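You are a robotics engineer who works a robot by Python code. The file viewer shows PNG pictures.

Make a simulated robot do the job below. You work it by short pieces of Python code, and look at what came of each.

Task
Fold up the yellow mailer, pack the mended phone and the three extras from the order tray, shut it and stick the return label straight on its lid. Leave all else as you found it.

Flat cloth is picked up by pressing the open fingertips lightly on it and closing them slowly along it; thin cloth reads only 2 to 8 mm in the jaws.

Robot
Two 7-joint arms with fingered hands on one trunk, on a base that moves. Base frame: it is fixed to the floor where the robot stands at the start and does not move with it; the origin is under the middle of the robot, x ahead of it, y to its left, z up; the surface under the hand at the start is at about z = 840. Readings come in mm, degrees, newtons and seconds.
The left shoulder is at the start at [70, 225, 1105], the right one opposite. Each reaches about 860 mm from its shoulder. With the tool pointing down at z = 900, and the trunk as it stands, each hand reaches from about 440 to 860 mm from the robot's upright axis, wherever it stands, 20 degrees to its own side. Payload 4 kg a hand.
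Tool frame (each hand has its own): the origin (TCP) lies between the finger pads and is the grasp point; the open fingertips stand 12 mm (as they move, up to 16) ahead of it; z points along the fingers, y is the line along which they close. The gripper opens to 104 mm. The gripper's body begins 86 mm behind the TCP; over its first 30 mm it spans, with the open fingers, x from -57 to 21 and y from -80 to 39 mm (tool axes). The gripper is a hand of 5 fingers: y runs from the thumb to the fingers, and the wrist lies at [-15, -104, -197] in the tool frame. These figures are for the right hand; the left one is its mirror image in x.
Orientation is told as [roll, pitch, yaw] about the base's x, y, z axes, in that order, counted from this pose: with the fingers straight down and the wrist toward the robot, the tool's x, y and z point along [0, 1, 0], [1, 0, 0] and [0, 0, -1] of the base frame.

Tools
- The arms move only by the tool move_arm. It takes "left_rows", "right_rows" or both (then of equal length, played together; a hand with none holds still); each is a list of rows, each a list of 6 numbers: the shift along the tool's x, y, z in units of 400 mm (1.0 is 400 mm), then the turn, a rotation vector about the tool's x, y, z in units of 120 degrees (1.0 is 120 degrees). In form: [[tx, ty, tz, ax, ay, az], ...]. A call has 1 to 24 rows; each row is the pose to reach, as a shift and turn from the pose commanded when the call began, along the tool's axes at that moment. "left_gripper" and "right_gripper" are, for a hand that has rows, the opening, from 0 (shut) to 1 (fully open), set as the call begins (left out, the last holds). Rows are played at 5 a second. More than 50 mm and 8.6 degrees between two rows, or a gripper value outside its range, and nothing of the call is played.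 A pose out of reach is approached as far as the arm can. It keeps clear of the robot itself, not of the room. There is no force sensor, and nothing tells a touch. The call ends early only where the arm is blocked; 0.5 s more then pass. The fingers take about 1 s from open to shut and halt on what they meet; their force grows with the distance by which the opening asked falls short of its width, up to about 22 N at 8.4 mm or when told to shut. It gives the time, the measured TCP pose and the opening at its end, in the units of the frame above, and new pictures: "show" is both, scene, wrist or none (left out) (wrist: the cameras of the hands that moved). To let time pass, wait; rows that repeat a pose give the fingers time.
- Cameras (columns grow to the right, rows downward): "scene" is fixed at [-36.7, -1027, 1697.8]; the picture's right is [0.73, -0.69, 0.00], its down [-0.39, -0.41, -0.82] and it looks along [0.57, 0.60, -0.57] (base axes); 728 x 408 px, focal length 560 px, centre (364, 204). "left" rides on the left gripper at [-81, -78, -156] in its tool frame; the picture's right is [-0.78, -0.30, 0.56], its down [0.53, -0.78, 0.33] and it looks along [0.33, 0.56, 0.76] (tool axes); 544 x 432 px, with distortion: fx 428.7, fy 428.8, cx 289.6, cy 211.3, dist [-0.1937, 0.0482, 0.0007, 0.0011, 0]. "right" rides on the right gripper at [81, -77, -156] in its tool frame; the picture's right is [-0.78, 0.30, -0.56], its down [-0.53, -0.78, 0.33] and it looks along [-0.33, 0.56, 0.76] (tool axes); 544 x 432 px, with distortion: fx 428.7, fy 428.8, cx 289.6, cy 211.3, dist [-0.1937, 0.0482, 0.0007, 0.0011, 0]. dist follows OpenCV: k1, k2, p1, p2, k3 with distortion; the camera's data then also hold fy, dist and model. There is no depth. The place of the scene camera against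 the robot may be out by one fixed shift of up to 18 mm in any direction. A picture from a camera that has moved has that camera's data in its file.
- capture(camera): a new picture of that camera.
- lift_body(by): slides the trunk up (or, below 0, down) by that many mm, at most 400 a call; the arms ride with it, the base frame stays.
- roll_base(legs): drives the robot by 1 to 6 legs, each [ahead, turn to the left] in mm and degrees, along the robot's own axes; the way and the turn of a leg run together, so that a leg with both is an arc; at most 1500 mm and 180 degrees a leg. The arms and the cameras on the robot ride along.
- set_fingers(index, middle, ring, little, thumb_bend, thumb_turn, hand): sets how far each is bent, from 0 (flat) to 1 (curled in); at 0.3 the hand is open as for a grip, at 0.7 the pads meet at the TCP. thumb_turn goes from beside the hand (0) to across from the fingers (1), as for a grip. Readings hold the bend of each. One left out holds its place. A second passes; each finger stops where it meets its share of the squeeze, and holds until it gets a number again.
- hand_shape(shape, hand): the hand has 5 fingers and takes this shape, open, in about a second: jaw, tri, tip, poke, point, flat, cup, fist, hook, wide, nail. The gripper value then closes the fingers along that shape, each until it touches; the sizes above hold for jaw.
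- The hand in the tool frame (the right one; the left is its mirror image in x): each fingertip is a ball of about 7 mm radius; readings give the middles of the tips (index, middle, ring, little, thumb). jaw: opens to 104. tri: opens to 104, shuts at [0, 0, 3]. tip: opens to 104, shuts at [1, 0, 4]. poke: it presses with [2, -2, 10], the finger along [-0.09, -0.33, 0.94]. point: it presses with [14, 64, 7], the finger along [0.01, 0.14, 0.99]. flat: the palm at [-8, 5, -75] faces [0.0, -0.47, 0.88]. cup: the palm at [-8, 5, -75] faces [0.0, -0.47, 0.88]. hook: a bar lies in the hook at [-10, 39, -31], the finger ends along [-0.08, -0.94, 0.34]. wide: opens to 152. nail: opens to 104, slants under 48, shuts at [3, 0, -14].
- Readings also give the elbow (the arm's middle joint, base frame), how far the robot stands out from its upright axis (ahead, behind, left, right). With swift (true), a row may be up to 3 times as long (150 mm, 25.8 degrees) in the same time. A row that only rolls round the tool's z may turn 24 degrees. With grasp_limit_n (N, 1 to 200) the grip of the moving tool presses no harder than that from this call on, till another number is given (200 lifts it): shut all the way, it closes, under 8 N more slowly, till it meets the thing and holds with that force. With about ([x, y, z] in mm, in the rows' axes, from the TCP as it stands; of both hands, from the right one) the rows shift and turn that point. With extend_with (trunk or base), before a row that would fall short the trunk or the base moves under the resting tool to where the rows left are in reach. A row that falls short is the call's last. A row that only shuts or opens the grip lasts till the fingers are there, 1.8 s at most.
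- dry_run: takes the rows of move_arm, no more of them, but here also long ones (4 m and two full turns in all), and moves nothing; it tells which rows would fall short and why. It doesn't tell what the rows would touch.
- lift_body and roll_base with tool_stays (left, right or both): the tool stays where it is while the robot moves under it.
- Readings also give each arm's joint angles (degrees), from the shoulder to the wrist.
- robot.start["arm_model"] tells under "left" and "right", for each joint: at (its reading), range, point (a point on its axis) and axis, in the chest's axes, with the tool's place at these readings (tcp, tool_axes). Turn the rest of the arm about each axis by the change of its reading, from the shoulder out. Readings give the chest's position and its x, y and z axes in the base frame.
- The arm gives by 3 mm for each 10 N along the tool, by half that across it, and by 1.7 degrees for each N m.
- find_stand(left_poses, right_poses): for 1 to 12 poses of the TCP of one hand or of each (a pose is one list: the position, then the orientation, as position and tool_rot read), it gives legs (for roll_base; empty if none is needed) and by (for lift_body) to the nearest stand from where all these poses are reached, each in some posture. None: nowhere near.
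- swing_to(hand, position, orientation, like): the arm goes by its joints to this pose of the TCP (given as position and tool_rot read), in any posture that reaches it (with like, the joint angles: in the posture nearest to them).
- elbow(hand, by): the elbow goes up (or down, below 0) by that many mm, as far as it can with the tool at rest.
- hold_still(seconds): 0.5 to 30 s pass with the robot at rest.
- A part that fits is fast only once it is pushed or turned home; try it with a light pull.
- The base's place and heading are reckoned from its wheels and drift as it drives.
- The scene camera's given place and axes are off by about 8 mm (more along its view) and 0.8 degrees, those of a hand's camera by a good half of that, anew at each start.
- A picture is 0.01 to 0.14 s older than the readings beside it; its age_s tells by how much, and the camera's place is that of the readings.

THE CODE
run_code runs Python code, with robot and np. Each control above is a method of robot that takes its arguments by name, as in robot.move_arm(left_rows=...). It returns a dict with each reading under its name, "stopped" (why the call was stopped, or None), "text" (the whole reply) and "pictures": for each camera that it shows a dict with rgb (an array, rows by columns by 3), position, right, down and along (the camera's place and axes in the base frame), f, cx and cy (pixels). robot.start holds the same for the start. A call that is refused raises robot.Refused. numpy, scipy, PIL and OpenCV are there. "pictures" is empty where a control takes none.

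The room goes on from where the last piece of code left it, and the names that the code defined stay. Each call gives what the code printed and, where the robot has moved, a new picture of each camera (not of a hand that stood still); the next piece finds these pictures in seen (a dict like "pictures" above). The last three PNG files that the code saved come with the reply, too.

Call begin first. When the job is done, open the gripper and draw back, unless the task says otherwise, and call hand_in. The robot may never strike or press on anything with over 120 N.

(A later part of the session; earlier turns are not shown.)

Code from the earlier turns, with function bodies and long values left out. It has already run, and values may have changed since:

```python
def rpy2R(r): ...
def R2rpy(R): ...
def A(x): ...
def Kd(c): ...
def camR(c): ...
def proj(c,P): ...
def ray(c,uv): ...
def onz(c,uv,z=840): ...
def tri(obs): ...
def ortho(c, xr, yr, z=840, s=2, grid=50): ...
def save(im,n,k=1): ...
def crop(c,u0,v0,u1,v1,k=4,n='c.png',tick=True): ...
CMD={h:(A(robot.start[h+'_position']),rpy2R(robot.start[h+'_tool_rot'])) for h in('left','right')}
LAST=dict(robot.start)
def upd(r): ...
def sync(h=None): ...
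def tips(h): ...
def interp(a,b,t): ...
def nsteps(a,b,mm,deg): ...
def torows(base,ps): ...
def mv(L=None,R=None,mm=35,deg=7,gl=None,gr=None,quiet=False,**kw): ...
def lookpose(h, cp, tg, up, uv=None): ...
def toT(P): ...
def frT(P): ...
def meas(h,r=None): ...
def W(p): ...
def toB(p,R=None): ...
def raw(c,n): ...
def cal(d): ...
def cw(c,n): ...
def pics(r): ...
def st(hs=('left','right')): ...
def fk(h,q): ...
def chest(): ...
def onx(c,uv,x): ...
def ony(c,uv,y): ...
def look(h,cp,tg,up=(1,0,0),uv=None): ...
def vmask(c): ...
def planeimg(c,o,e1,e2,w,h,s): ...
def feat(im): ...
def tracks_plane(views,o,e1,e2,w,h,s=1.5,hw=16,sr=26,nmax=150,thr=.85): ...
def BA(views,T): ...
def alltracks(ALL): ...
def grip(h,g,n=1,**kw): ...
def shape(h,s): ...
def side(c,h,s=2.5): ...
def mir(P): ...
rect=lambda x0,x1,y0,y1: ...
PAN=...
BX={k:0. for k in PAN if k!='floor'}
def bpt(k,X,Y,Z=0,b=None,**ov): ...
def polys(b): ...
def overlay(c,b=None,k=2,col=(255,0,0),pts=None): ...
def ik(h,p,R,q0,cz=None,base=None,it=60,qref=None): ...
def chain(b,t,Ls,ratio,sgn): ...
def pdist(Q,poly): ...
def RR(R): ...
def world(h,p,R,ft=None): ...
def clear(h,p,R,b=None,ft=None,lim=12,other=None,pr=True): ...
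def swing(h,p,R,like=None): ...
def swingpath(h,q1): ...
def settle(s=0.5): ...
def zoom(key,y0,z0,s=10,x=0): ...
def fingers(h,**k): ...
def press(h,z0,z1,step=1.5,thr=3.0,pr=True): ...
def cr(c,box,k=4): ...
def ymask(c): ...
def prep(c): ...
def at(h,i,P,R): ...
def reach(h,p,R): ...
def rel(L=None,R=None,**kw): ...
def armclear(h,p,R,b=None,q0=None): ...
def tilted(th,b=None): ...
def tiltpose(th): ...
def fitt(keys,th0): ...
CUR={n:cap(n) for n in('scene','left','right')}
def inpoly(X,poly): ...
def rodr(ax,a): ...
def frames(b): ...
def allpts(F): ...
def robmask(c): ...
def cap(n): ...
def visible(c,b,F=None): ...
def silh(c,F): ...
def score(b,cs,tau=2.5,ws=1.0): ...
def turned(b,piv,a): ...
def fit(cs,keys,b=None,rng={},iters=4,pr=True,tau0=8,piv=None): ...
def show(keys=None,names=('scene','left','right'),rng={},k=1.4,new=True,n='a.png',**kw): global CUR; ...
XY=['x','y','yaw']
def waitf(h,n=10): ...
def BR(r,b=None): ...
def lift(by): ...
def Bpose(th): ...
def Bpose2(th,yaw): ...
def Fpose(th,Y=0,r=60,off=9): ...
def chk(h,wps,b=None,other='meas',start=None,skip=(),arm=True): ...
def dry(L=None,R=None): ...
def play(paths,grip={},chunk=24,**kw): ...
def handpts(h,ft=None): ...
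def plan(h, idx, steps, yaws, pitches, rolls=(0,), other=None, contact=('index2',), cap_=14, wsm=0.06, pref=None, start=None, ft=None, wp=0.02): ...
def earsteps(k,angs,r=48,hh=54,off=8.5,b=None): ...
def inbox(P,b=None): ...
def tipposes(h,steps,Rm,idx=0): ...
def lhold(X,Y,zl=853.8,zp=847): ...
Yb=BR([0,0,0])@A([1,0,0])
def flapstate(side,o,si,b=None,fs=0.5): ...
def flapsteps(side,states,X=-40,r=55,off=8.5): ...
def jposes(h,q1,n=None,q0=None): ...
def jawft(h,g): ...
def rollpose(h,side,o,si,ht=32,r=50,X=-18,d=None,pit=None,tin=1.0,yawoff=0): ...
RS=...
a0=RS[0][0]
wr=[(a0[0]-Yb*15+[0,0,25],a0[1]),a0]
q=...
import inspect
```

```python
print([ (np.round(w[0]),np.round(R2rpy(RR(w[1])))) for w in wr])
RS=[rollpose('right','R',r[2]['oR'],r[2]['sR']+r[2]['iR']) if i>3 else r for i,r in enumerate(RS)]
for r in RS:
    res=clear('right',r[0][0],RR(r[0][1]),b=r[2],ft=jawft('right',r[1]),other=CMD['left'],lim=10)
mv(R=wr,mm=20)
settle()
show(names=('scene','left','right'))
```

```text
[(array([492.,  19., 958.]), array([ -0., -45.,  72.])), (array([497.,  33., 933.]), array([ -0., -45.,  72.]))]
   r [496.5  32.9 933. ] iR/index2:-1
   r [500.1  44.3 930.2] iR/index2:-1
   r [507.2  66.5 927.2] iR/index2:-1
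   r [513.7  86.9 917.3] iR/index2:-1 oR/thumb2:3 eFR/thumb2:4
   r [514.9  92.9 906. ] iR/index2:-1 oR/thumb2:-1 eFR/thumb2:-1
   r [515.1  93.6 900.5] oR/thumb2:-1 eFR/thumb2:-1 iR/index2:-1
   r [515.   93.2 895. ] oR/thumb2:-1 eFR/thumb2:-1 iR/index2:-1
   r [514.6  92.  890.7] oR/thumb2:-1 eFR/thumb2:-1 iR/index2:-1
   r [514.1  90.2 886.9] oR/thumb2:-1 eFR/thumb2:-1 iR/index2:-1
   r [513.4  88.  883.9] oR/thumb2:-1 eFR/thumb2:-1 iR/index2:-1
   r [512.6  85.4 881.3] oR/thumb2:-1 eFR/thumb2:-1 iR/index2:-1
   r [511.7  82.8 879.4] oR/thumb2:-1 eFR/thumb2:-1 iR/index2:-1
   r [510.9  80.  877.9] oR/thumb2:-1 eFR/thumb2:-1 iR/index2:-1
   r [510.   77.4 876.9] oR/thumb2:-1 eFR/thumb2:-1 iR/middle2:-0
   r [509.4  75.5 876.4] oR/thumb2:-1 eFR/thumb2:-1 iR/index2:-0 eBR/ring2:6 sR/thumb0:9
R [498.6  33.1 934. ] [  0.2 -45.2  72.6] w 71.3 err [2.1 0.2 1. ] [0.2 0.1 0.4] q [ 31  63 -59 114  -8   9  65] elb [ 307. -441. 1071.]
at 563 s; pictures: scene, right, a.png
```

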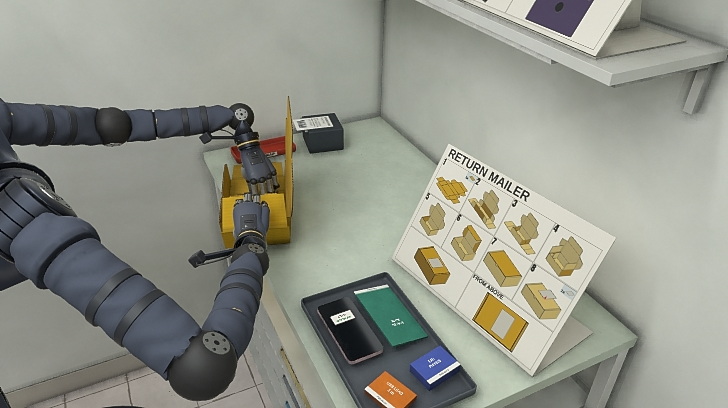

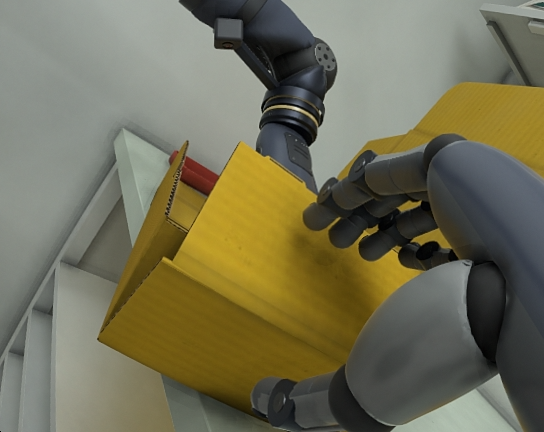

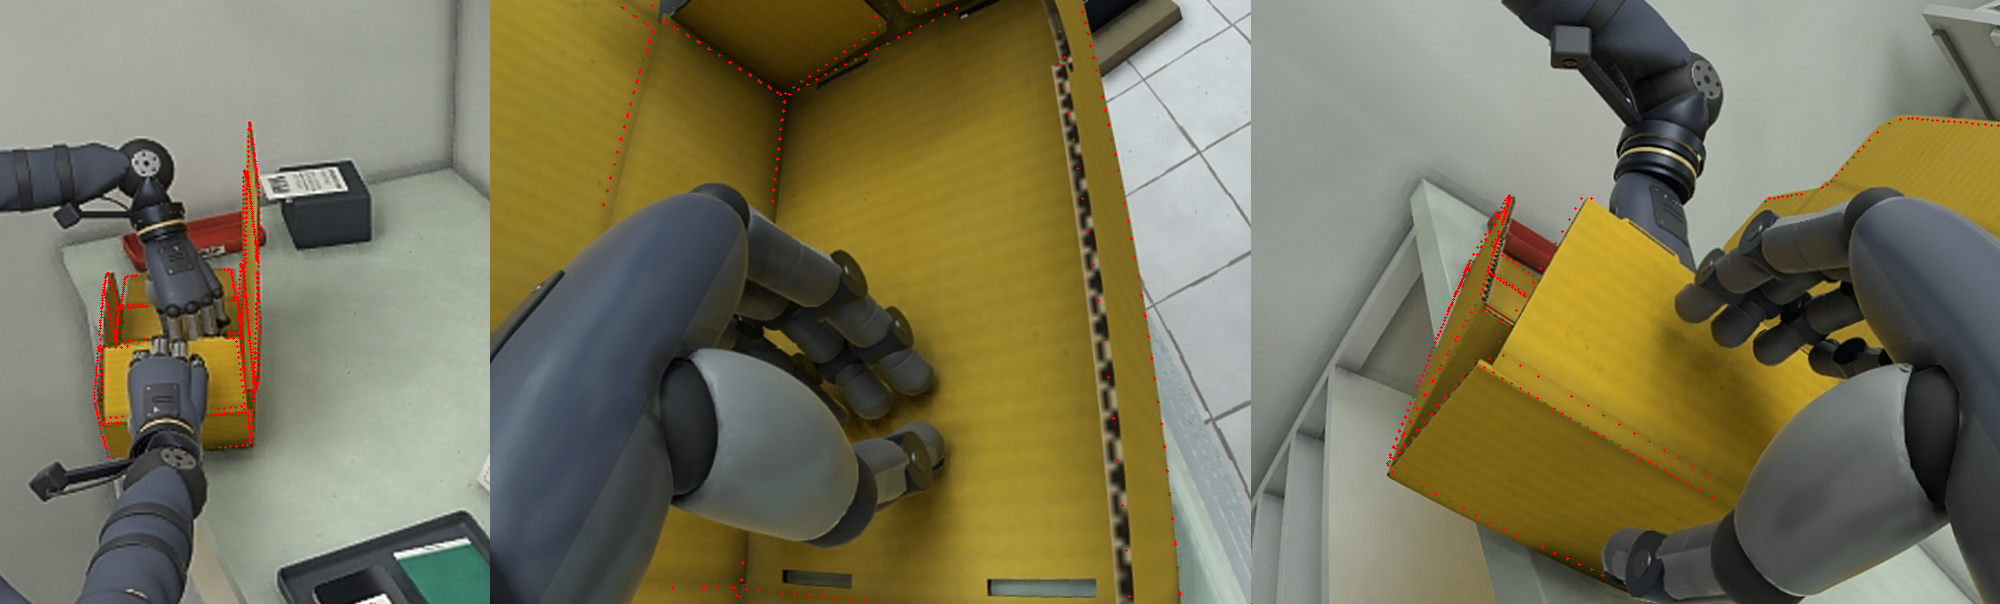

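```python
for r in RS[1:5]:
    mv(R=r[0],mm=8,deg=4); settle()
st(['left'])
BX.update({k:RS[4][2][k] for k in ['oR','sR','iR']})
show(XY+['oR','sR','iR'])
```

```text
R [502.1  45.3 931.5] [  0.1 -45.2  72.6] w 71.3 err [2.  0.9 1.3] [0.2 0.  0.4] q [ 33  61 -61 113  -9   8  66] elb [ 315. -430. 1064.]
R [509.1  66.1 927.6] [  0.2 -44.4  72.5] w 71.3 err [ 1.9 -0.4  0.4] [0.4 0.  0.3] q [ 39  58 -67 111 -10   5  67] elb [ 334. -418. 1062.]
R [515.6  86.4 916.4] [ -0.3 -42.1  72.9] w 71.3 err [ 1.8 -0.5 -0.9] [ 0.  -0.2  0.4] q [ 45  54 -74 109 -10   2  68] elb [ 356. -398. 1062.]
R [514.4  91.4 906.5] [ -0.  -42.   72.8] w 70.5 err [-0.6 -1.5  0.5] [-0.3  0.1  0.3] q [ 44  53 -74 107 -10   2  68] elb [ 353. -386. 1057.]
L [579.4 233.3 854.7] [  0.1   0.  -86.4] w 8.5 err [ 0.3 -0.2  7.7] [ 0.  -0.1  0.2] q [ 65   9 -58  39  91 -81 -84] elb [ 280.  359. 1081.]
fit {'x': 560.8, 'y': 174.8, 'yaw': -17.6, 'oR': 92.9, 'sR': 77.4, 'iR': 7.0}
at 570 s; pictures: scene, right, a.png
```

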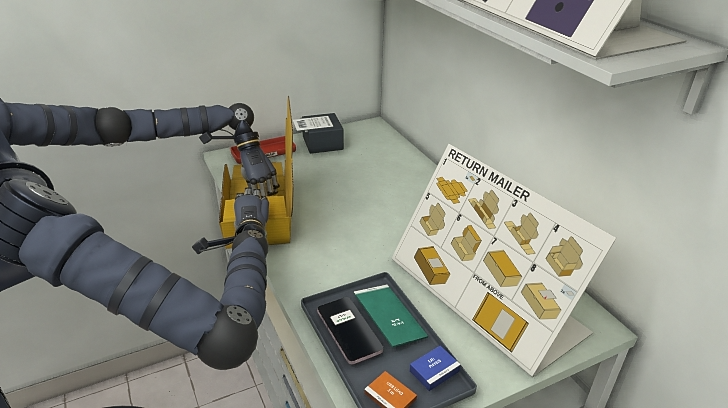

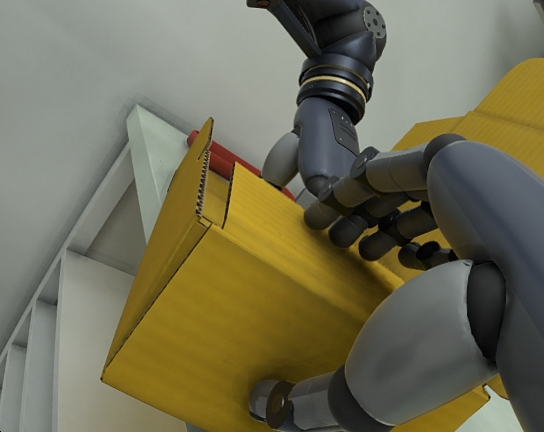

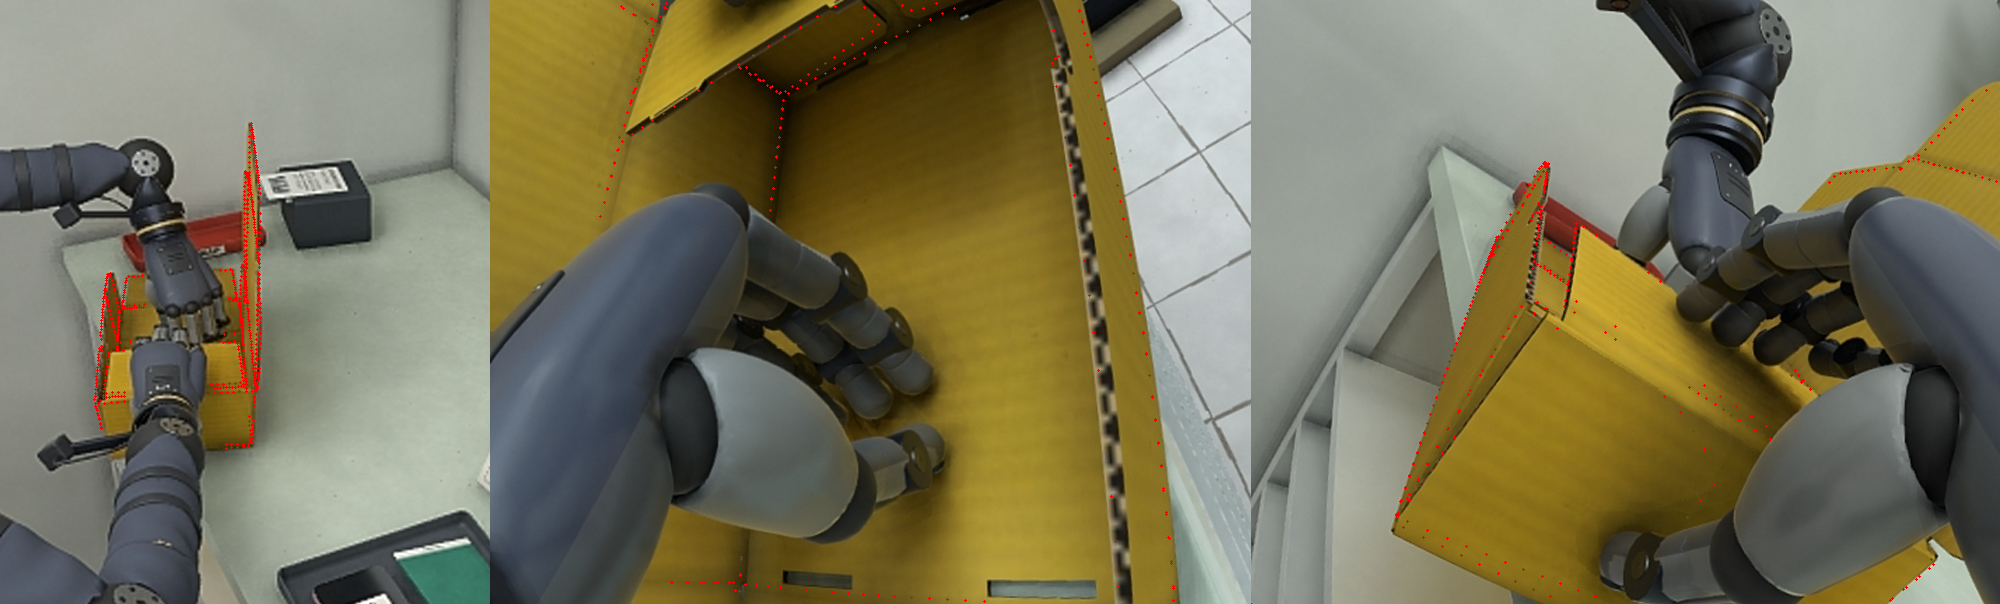

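```python
for r in RS[5:11]:
    mv(R=r[0],gr=r[1],mm=4,deg=3); waitf('right')
st(['left'])
BX.update({k:RS[10][2][k] for k in ['oR','sR','iR']})
show(XY+['oR','sR','iR'])
```

```text
R [515.1  92.7 900.9] [  0.  -35.8  72.8] w 64.8 err [-0.  -0.9  0.4] [ 0.1 -0.   0.3] q [ 58  53 -89 108  -6  -3  71] elb [ 380. -383. 1095.]
right jaw [[5.2, 37.1, 4.3], [-10.6, 39.7, 3.9], [-27.1, 34.6, -0.8], [-42.1, 34.5, -9.7], [-0.3, -42.0, 2.8]]
R [515.2  91.5 894.3] [ -0.1 -28.9  72.8] w 56.4 err [ 0.2 -1.6 -0.7] [-0.  -0.1  0.2] q [  74   51 -104  109    0   -7   72] elb [ 404. -367. 1140.]
right jaw [[5.3, 32.2, 4.2], [-11.4, 34.0, 3.7], [-26.5, 29.2, 0.4], [-43.5, 30.5, -11.8], [0.0, -38.9, 3.2]]
R [515.7  92.3 891. ] [  0.1 -23.6  72.5] w 48.5 err [1.1 0.3 0.3] [0.3 0.  0. ] q [  84   48 -115  109    7   -9   73] elb [ 419. -349. 1176.]
right jaw [[5.6, 29.5, 3.7], [-10.6, 31.7, 3.5], [-28.5, 27.4, -0.7], [-43.1, 27.4, -11.9], [-0.1, -35.6, 2.5]]
R [513.5  89.8 887.1] [ -0.2 -18.5  72.6] w 42.9 err [-0.6 -0.4  0.2] [ 0.3 -0.3  0. ] q [  92   43 -125  108    9  -10   78] elb [ 435. -326. 1207.]
right jaw [[5.6, 27.1, 3.7], [-11.0, 28.6, 3.7], [-28.6, 24.6, -1.0], [-42.2, 24.4, -12.3], [-0.5, -32.5, 2.7]]
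R [513.9  87.6 883.9] [  0.  -13.5  72.6] w 38.2 err [ 0.5 -0.4 -0. ] [ 0.1 -0.   0.1] q [ 100   38 -132  108   15  -10   79] elb [ 444. -302. 1241.]
right jaw [[6.4, 23.8, 3.9], [-10.9, 25.3, 3.6], [-28.3, 22.4, 0.2], [-41.8, 20.8, -12.7], [-0.3, -29.1, 2.7]]
R [513.8  82.3 880.2] [-0.  -8.6 72.5] w 28.2 err [ 1.2 -3.1 -1.1] [ 0.1 -0.  -0. ] q [ 105   33 -139  107   20   -9   80] elb [ 446. -276. 1267.]
right jaw [[6.1, 19.6, 3.2], [-10.2, 22.2, 3.9], [-27.8, 18.7, -0.1], [-41.9, 17.0, -12.1], [-0.2, -26.0, 3.4]]
L [579.5 234.1 855.8] [  0.1   0.1 -86.5] w 8.3 err [0.4 0.6 8.8] [ 0.1 -0.1  0.1] q [ 65   9 -58  39  91 -81 -84] elb [ 282.  361. 1082.]
fit {'x': 561.2, 'y': 174.8, 'yaw': -17.7, 'oR': 91.1, 'sR': 128.9, 'iR': 16.1}
at 588 s; pictures: scene, right, a.png
```

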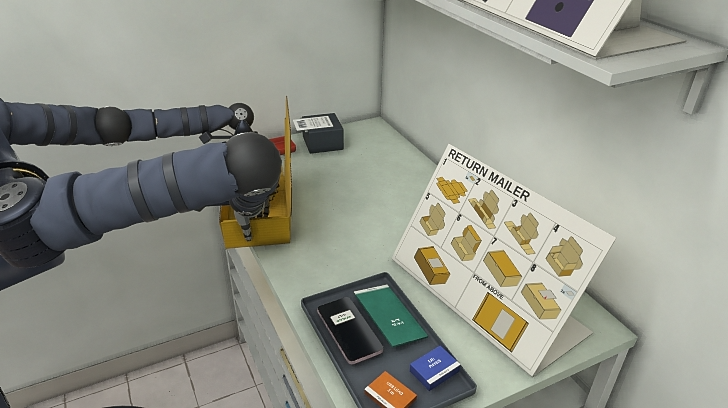

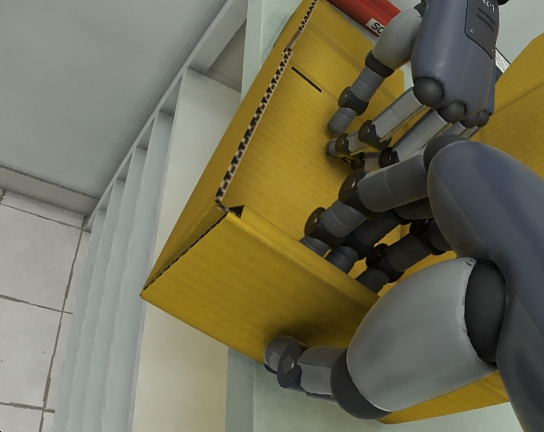

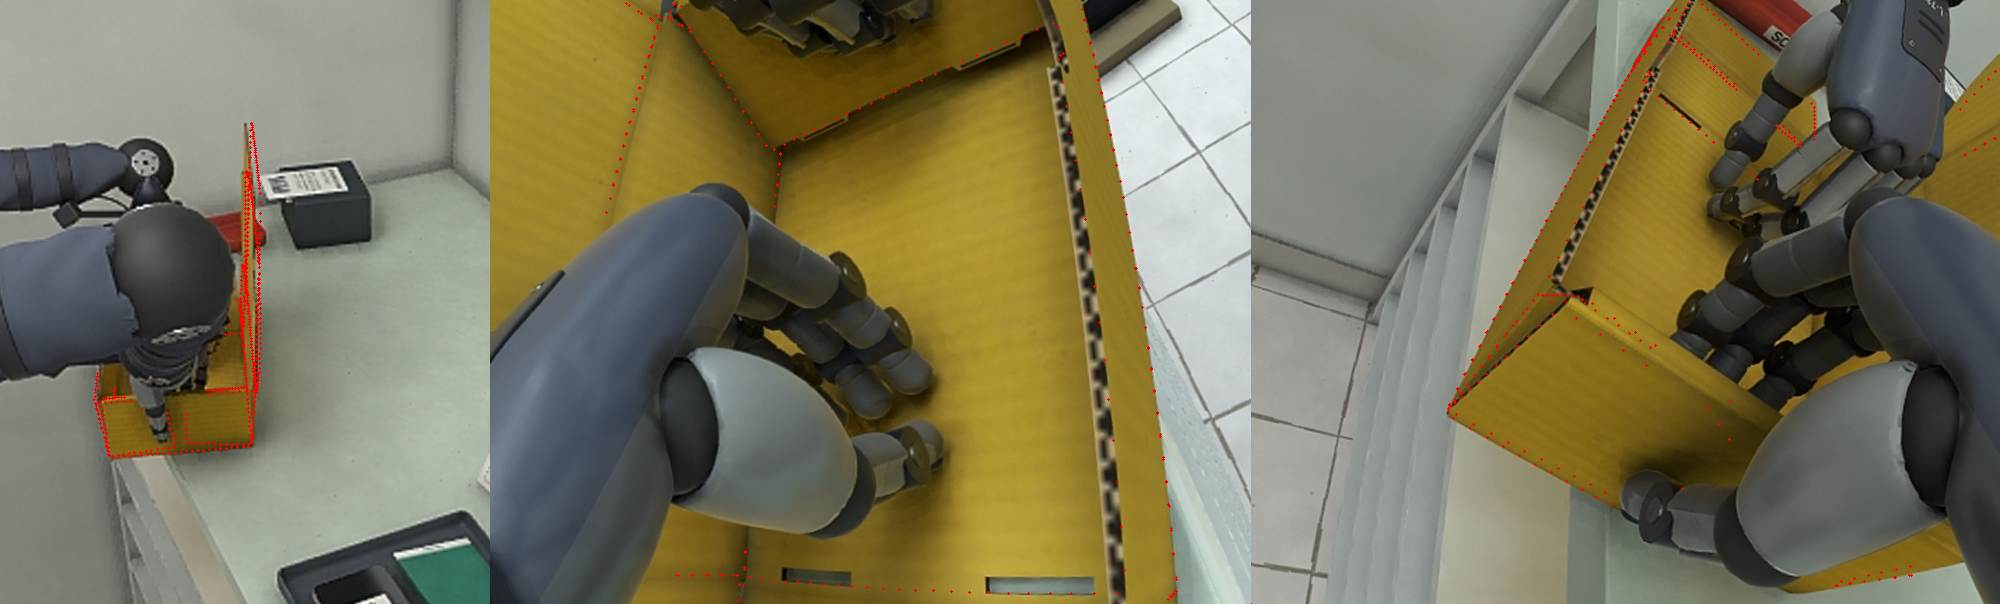

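```python
for r in RS[11:]:
    mv(R=r[0],gr=r[1],mm=3,deg=2); waitf('right')
st(['left'])
BX.update({k:RS[-1][2][k] for k in ['oR','sR','iR']})
show(XY+['oR','sR','iR'])
crop(CUR['left'],150,0,450,140,4,'b.png')
```

```text
R [511.3  81.9 879.6] [ 0.2 -4.6 72.4] w 23.3 err [-0.4 -0.9  0.2] [ 0.5  0.  -0.1] q [ 109   27 -144  106   25   -7   82] elb [ 447. -246. 1290.]
right jaw [[6.0, 17.5, 4.2], [-10.5, 18.6, 3.9], [-27.9, 16.6, -0.1], [-43.4, 15.5, -12.2], [0.1, -23.4, 2.8]]
R [512.3  82.4 878.1] [-0.1 -0.1 72.6] w 19.0 err [1.4 2.4 0.2] [ 0.5 -0.3  0.1] q [ 112   23 -146  104   52   -7   59] elb [ 447. -225. 1305.]
right jaw [[6.3, 14.6, 3.8], [-11.0, 16.8, 3.5], [-28.4, 15.2, 0.2], [-43.0, 12.2, -11.9], [0.1, -19.7, 2.1]]
R [513.9  81.8 879.4] [ 0.   4.1 72.9] w 16.0 err [3.9 4.5 2.5] [ 0.5 -0.2  0.4] q [ 113   21 -147  103   86   -9   28] elb [ 444. -211. 1311.]
right jaw [[6.0, 13.8, 4.1], [-11.4, 14.8, 3.2], [-26.9, 14.1, 0.3], [-43.6, 11.1, -12.7], [-0.5, -18.1, 2.7]]
R [513.6  81.6 879.5] [-0.3  6.7 73. ] w 15.5 err [4.1 6.1 3.1] [ 1.1 -0.7  0.5] q [ 112   21 -144  102   92  -13   21] elb [ 447. -209. 1311.]
right jaw [[5.9, 14.3, 4.9], [-11.4, 14.8, 3.2], [-26.9, 14.1, 0.3], [-43.6, 11.1, -12.7], [-0.5, -18.1, 2.7]]
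L [578.2 234.6 855.7] [  0.1  -0.1 -86.5] w 8.7 err [-0.9  1.1  8.7] [-0.1 -0.1  0.1] q [ 65   9 -58  39  91 -81 -84] elb [ 281.  360. 1077.]
fit {'x': 561.2, 'y': 173.0, 'yaw': -18.0, 'oR': 89.1, 'sR': 57.7, 'iR': 127.6}
at 597 s; pictures: scene, right, a.png, b.png
```

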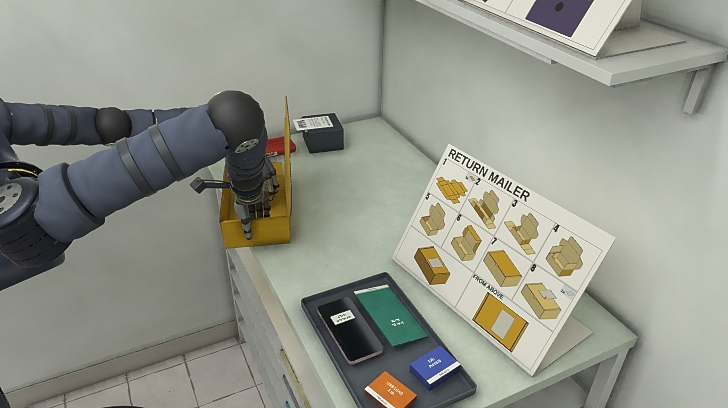

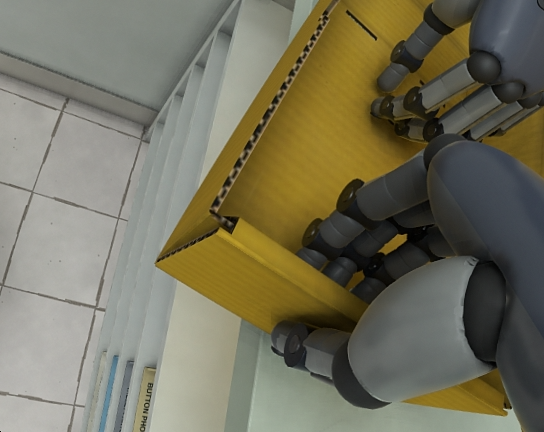

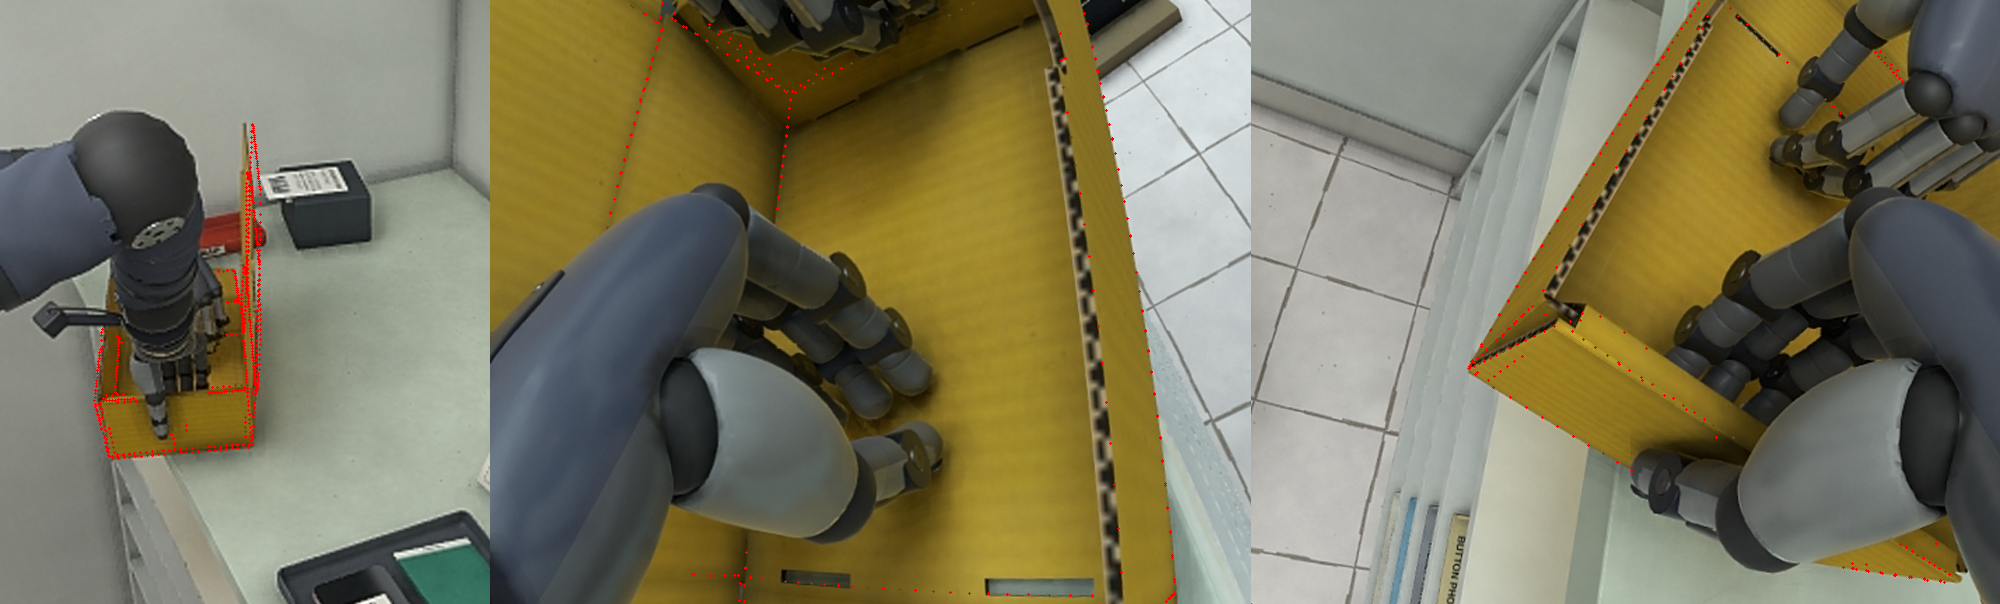

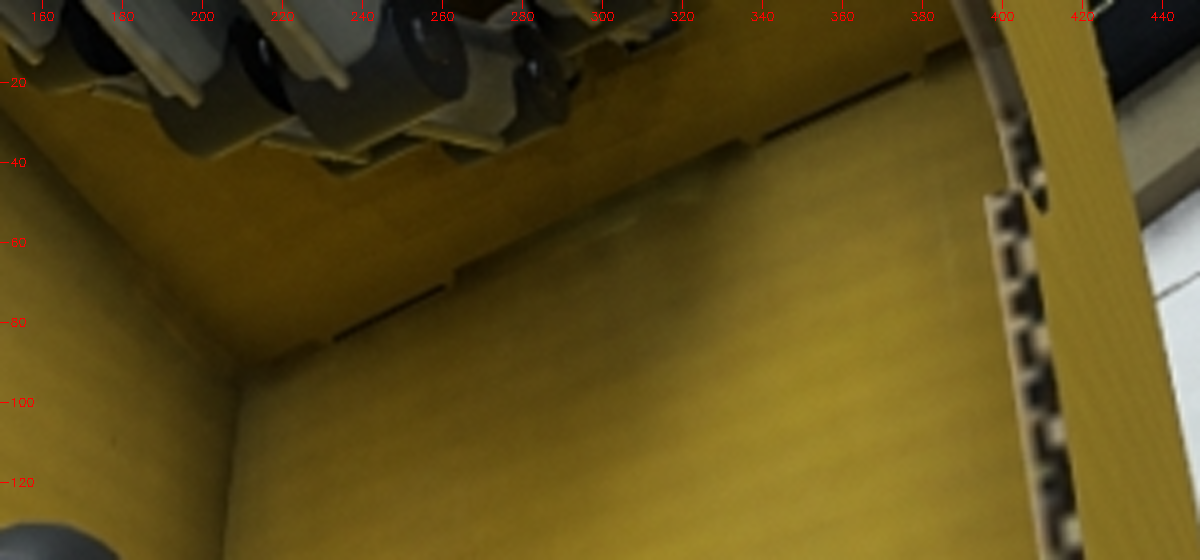

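```python
c=CUR['left']
for uv in [(210,92),(233,85),(261,71),(340,34),(377,18),(392,11)]:
    print(uv, inbox(onz(c,uv,844.5)).round(1))
print('tips',[inbox(t).round(1) for t in tips('right')])
print('left slots')
for uv in [(208,406),(258,410),(354,413),(431,414),(208,416),(354,424)]:
    print(uv, inbox(onz(c,uv,844.3)).round(1))
crop(CUR['right'],140,170,340,330,6,'b.png')
```

```text
(210, 92) [[ 77.2 -91.8   1.5]]
(233, 85) [[ 55.2 -87.7   1.5]]
(261, 71) [[ 31.3 -88.2   1.5]]
(340, 34) [[-26.7 -88.7   1.5]]
(377, 18) [[-50.4 -88.6   1.5]]
(392, 11) [[-59.7 -89.1   1.5]]
tips [array([-23.2, -88.1,  29.9]), array([ -5.9, -87.1,  31.7]), array([  9.6, -87.1,  34.7]), array([ 26.3, -88.3,  48. ]), array([ -16.2, -119.9,   35.9])]
left slots
(208, 406) [[ 56.4 111.8   1.3]]
(258, 410) [[ 24.2 112.    1.3]]
(354, 413) [[-24.8 111.7   1.3]]
(431, 414) [[-56.4 112.    1.3]]
(208, 416) [[ 56.1 116.7   1.3]]
(354, 424) [[-24.7 116.    1.3]]
at 597 s; pictures: b.png
```

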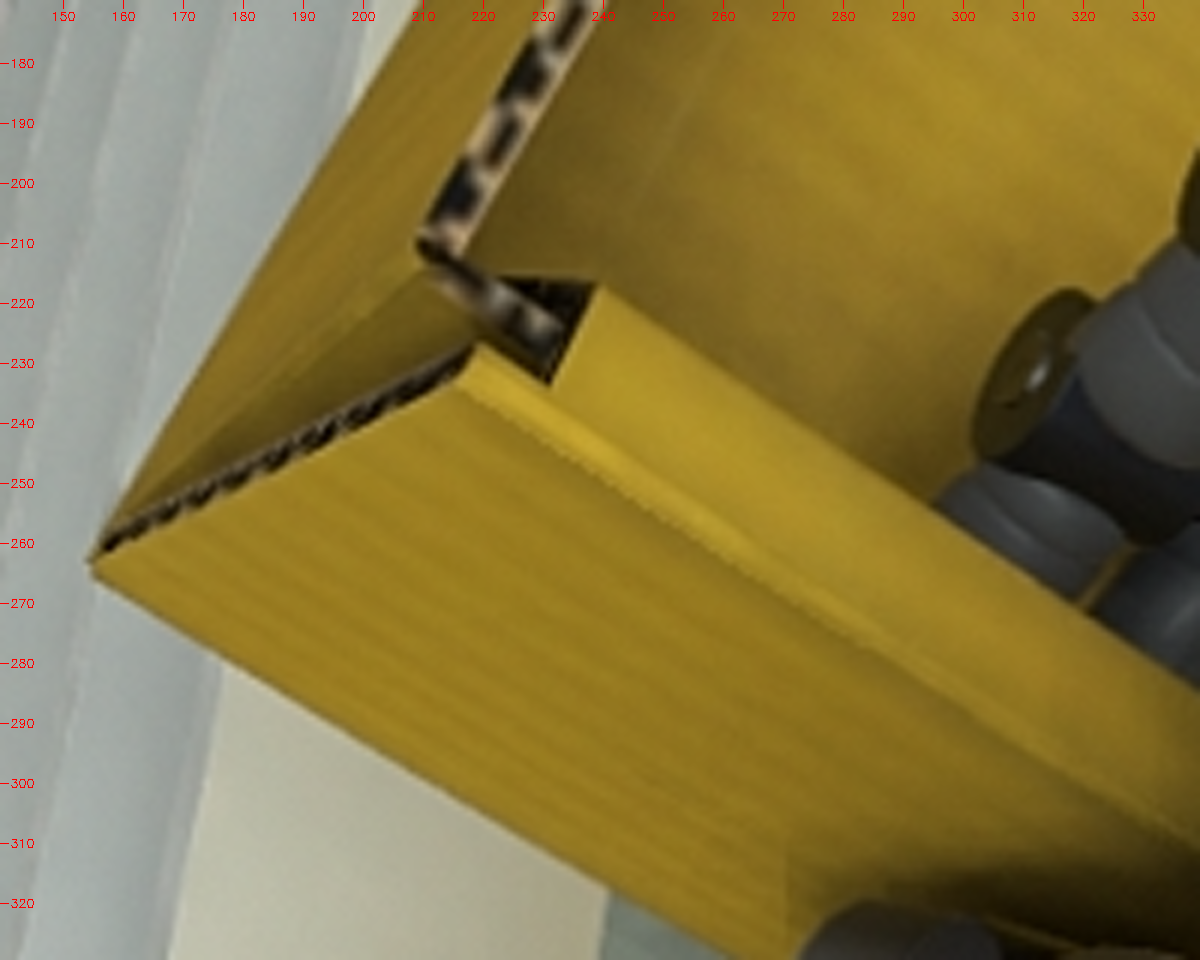

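```python
BX.update(x=560.8,y=176.5,yaw=-17.8,oR=90,sR=100,iR=68)
def tabpos():
    c=cap('left'); return c
p,R=meas('right'); R=BR([0,6,90]); p=p-2*Yb
mv(R=(p,R),gr=0.0,mm=3,deg=2); waitf('right')
th=A(LAST['right_fingertips'][4]); T0=p+R@th
for pit in (2,-2,-6,-10):
    mv(R=at('right',list(th),T0,BR([0,pit,90])),mm=3,deg=2); waitf('right')
print('tips',[inbox(t).round(1) for t in tips('right')])
show()
crop(CUR['left'],150,0,450,140,4,'b.png')
```

```text
R [513.9  80.1 879.6] [ 0.2  5.6 72.3] w 14.9 err [1.  0.3 0.1] [0.4 0.1 0.1] q [ 109   25 -140  102   87  -17   23] elb [ 449. -232. 1292.]
right jaw [[4.5, 12.6, 2.8], [-11.7, 13.7, 2.5], [-28.0, 12.6, 0.4], [-43.6, 11.1, -12.7], [-1.0, -17.9, 3.2]]
R [514.   78.4 879.7] [-0.1  2.1 72.3] w 14.1 err [ 1.1 -1.2 -1.1] [-0.1 -0.1  0.1] q [ 106   29 -136  104   75  -17   30] elb [ 449. -251. 1276.]
right jaw [[5.3, 12.6, 2.4], [-11.7, 13.7, 2.5], [-28.0, 12.6, 0.4], [-43.6, 11.1, -12.7], [-0.9, -17.2, 2.8]]
R [513.6  77.7 879.9] [-0.1 -2.2 72.3] w 13.7 err [ 0.8 -1.7 -2.1] [ 0.2 -0.2  0.1] q [ 102   35 -131  106   66  -18   32] elb [ 450. -283. 1251.]
right jaw [[5.6, 10.9, 3.0], [-10.3, 12.0, 2.8], [-27.5, 11.8, 0.4], [-43.6, 11.1, -12.7], [0.5, -15.2, 1.2]]
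R [514.9  77.2 881.6] [-0.1 -5.8 72.2] w 13.6 err [ 2.2 -1.9 -1.6] [-0.2 -0.  -0. ] q [  98   39 -127  107   59  -17   35] elb [ 445. -300. 1234.]
right jaw [[5.9, 9.4, 3.5], [-10.3, 12.0, 2.8], [-27.5, 11.8, 0.4], [-43.6, 11.1, -12.7], [0.1, -13.1, 2.0]]
R [513.7  77.5 882. ] [-0.1 -9.7 72.4] w 12.8 err [ 1.  -1.2 -2.4] [-0.3 -0.   0.2] q [  94   42 -123  108   52  -16   37] elb [ 437. -321. 1212.]
right jaw [[5.8, 8.6, 2.1], [-11.2, 11.4, 1.6], [-27.4, 10.4, -0.9], [-43.2, 11.3, -13.0], [-0.1, -12.5, 2.4]]
tips [array([-20.7, -99.8,  38.1]), array([ -3.7, -97.1,  39. ]), array([ 12.5, -98.4,  41.3]), array([ 28.3, -99.5,  53.4]), array([ -14.7, -120.6,   34.2])]
at 608 s; pictures: scene, right, a.png, b.png
```

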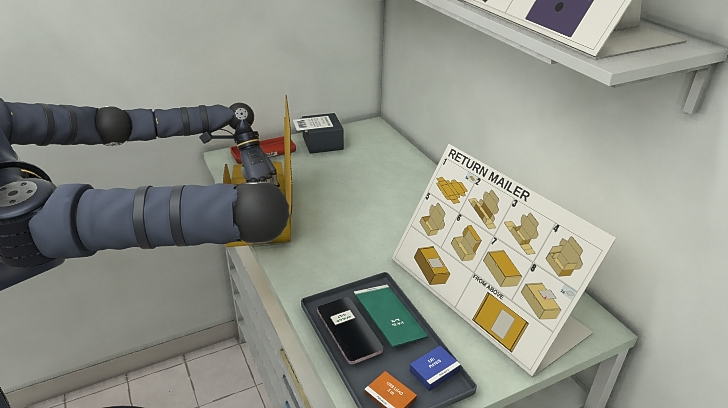

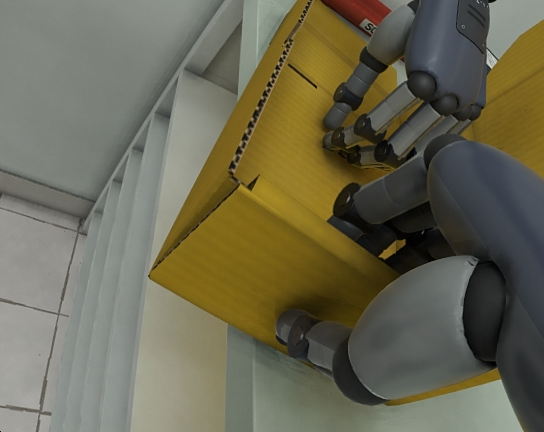

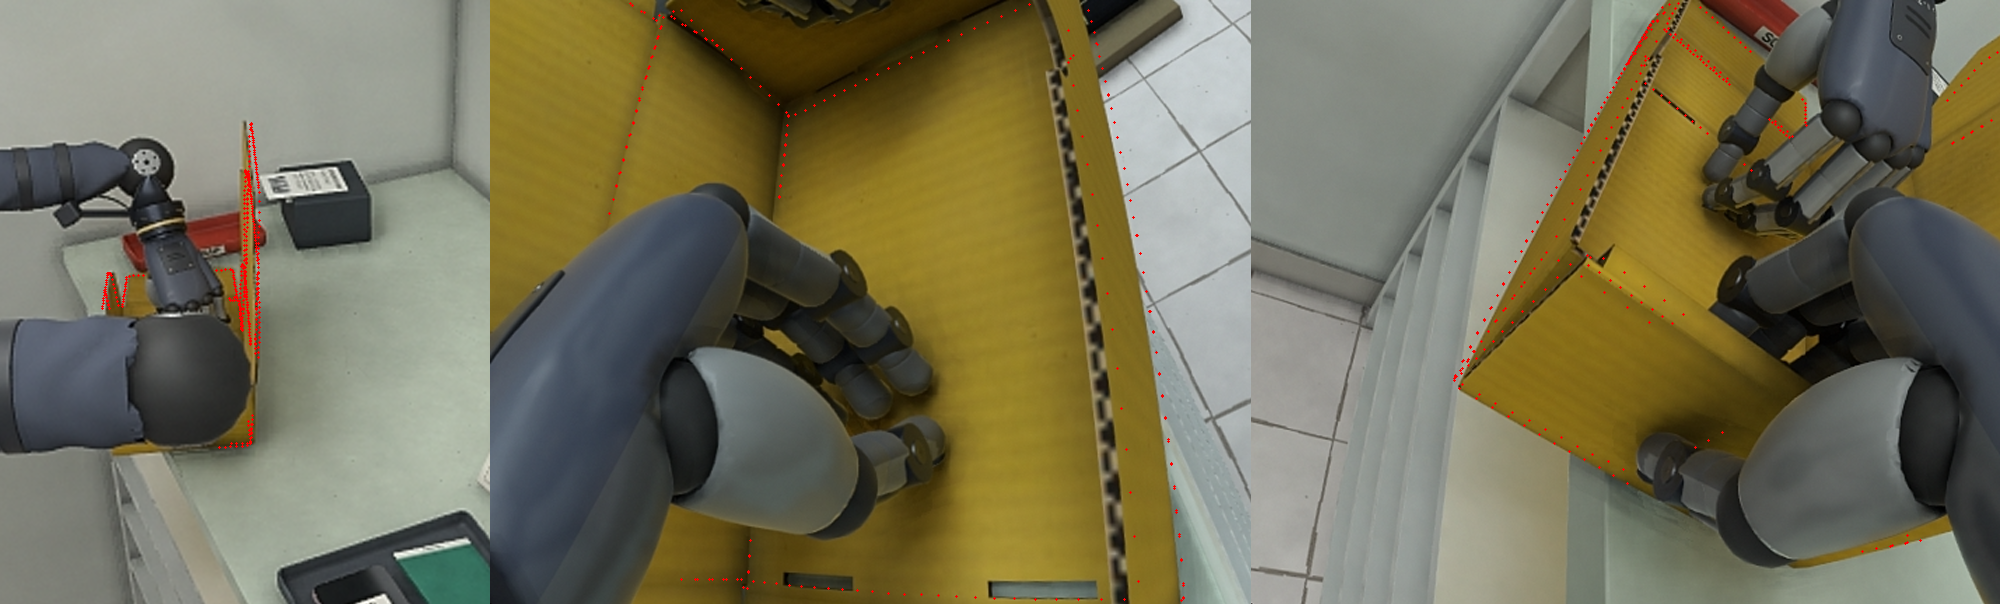

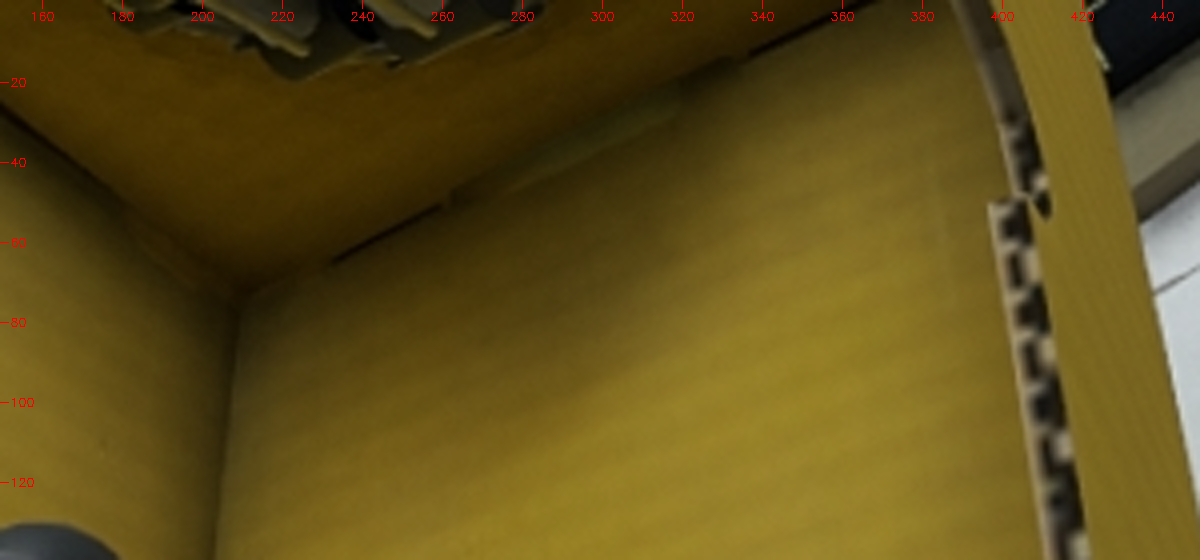

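```python
BX.update(sR=92,iR=82)
show(XY+['F','B','oR'],new=False)
c=CUR['left']
for uv in [(210,75),(233,65),(260,51),(337,13),(365,0)]:
    print(uv, inbox(onz(c,uv,844.5)).round(1))
crop(c,190,390,450,432,5,'b.png')
print('tips',[inbox(t).round(1) for t in tips('right')])
```

```text
fit {'x': 562.2, 'y': 175.9, 'yaw': -17.4, 'F': 86.0, 'B': 85.2, 'oR': 91.7}
(210, 75) [[  77.2 -108.1    1.5]]
(233, 65) [[  55.  -105.9    1.5]]
(260, 51) [[  31.4 -106.     1.5]]
(337, 13) [[ -26.9 -106.2    1.5]]
(365, 0) [[ -45.7 -106.2    1.5]]
tips [array([-22.9, -99.5,  38.1]), array([ -5.9, -96.9,  39. ]), array([ 10.3, -98.3,  41.3]), array([ 26.1, -99.5,  53.4]), array([ -17.1, -120.3,   34.2])]
at 608 s; pictures: a.png, b.png
```

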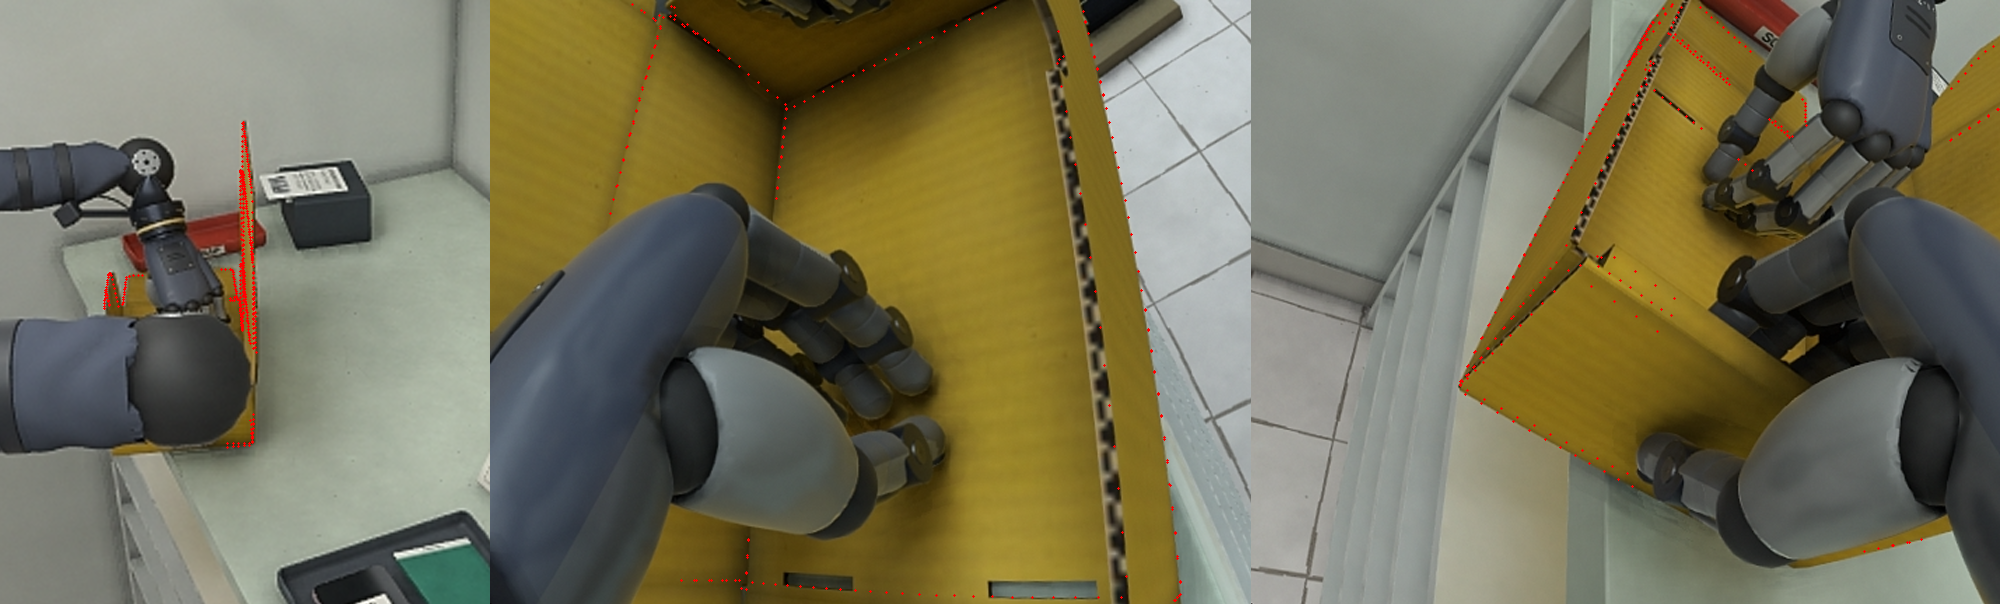

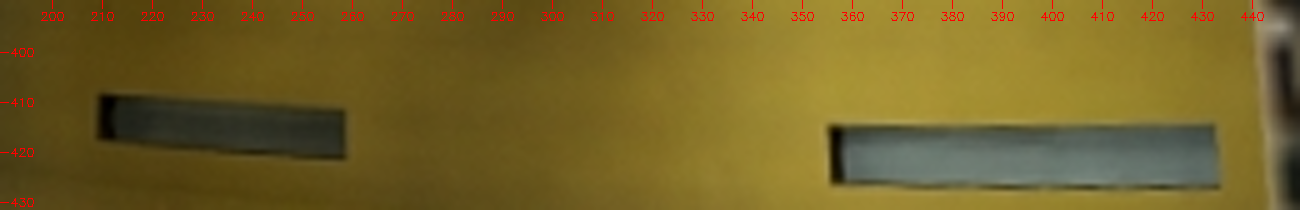

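```python
p,R=meas('right'); th=A(LAST['right_fingertips'][4]); T0=p+R@th
Yb=BR([0,0,0])@A([1,0,0]); Xb=BR([0,0,0])@A([0,1,0])
for pit,dy in ((-12,-1.5),(-14,-3)):
    mv(R=at('right',list(th),T0+dy*Yb,BR([0,pit,90])),mm=3,deg=2); waitf('right')
print('tips',[inbox(t).round(1) for t in tips('right')])
show(XY+['F','B','oR'])
crop(CUR['left'],150,0,450,140,4,'b.png')
```

```text
R [514.3  76.1 879.9] [ -0.3 -12.   73. ] w 8.8 err [ 1.4  0.1 -2.3] [-0.1 -0.3  0.4] q [  91   44 -121  108   49  -15   37] elb [ 436. -332. 1203.]
right jaw [[1.9, 5.7, 2.0], [-9.4, 7.6, 2.1], [-27.0, 8.5, -0.8], [-43.1, 9.5, -12.6], [-1.3, -13.2, 2.2]]
R [513.9  75.5 880.3] [  0.2 -14.   73. ] w 8.1 err [ 1.5  1.1 -2.3] [0.1 0.2 0.5] q [  89   46 -119  108   47  -14   38] elb [ 433. -337. 1194.]
right jaw [[2.0, 5.4, 3.2], [-10.7, 8.2, 1.5], [-27.0, 8.5, -0.8], [-43.6, 9.2, -11.8], [-1.2, -12.0, 1.4]]
tips [array([ -18.2, -104.2,   35.6]), array([  -5.5, -101.8,   37.9]), array([  10.8, -101.9,   40.1]), array([  27.5, -103.8,   50.9]), array([ -14.9, -121.5,   33.1])]
fit {'x': 564.4, 'y': 175.2, 'yaw': -17.0, 'F': 86.4, 'B': 85.7, 'oR': 88.1}
at 613 s; pictures: scene, right, a.png, b.png
```

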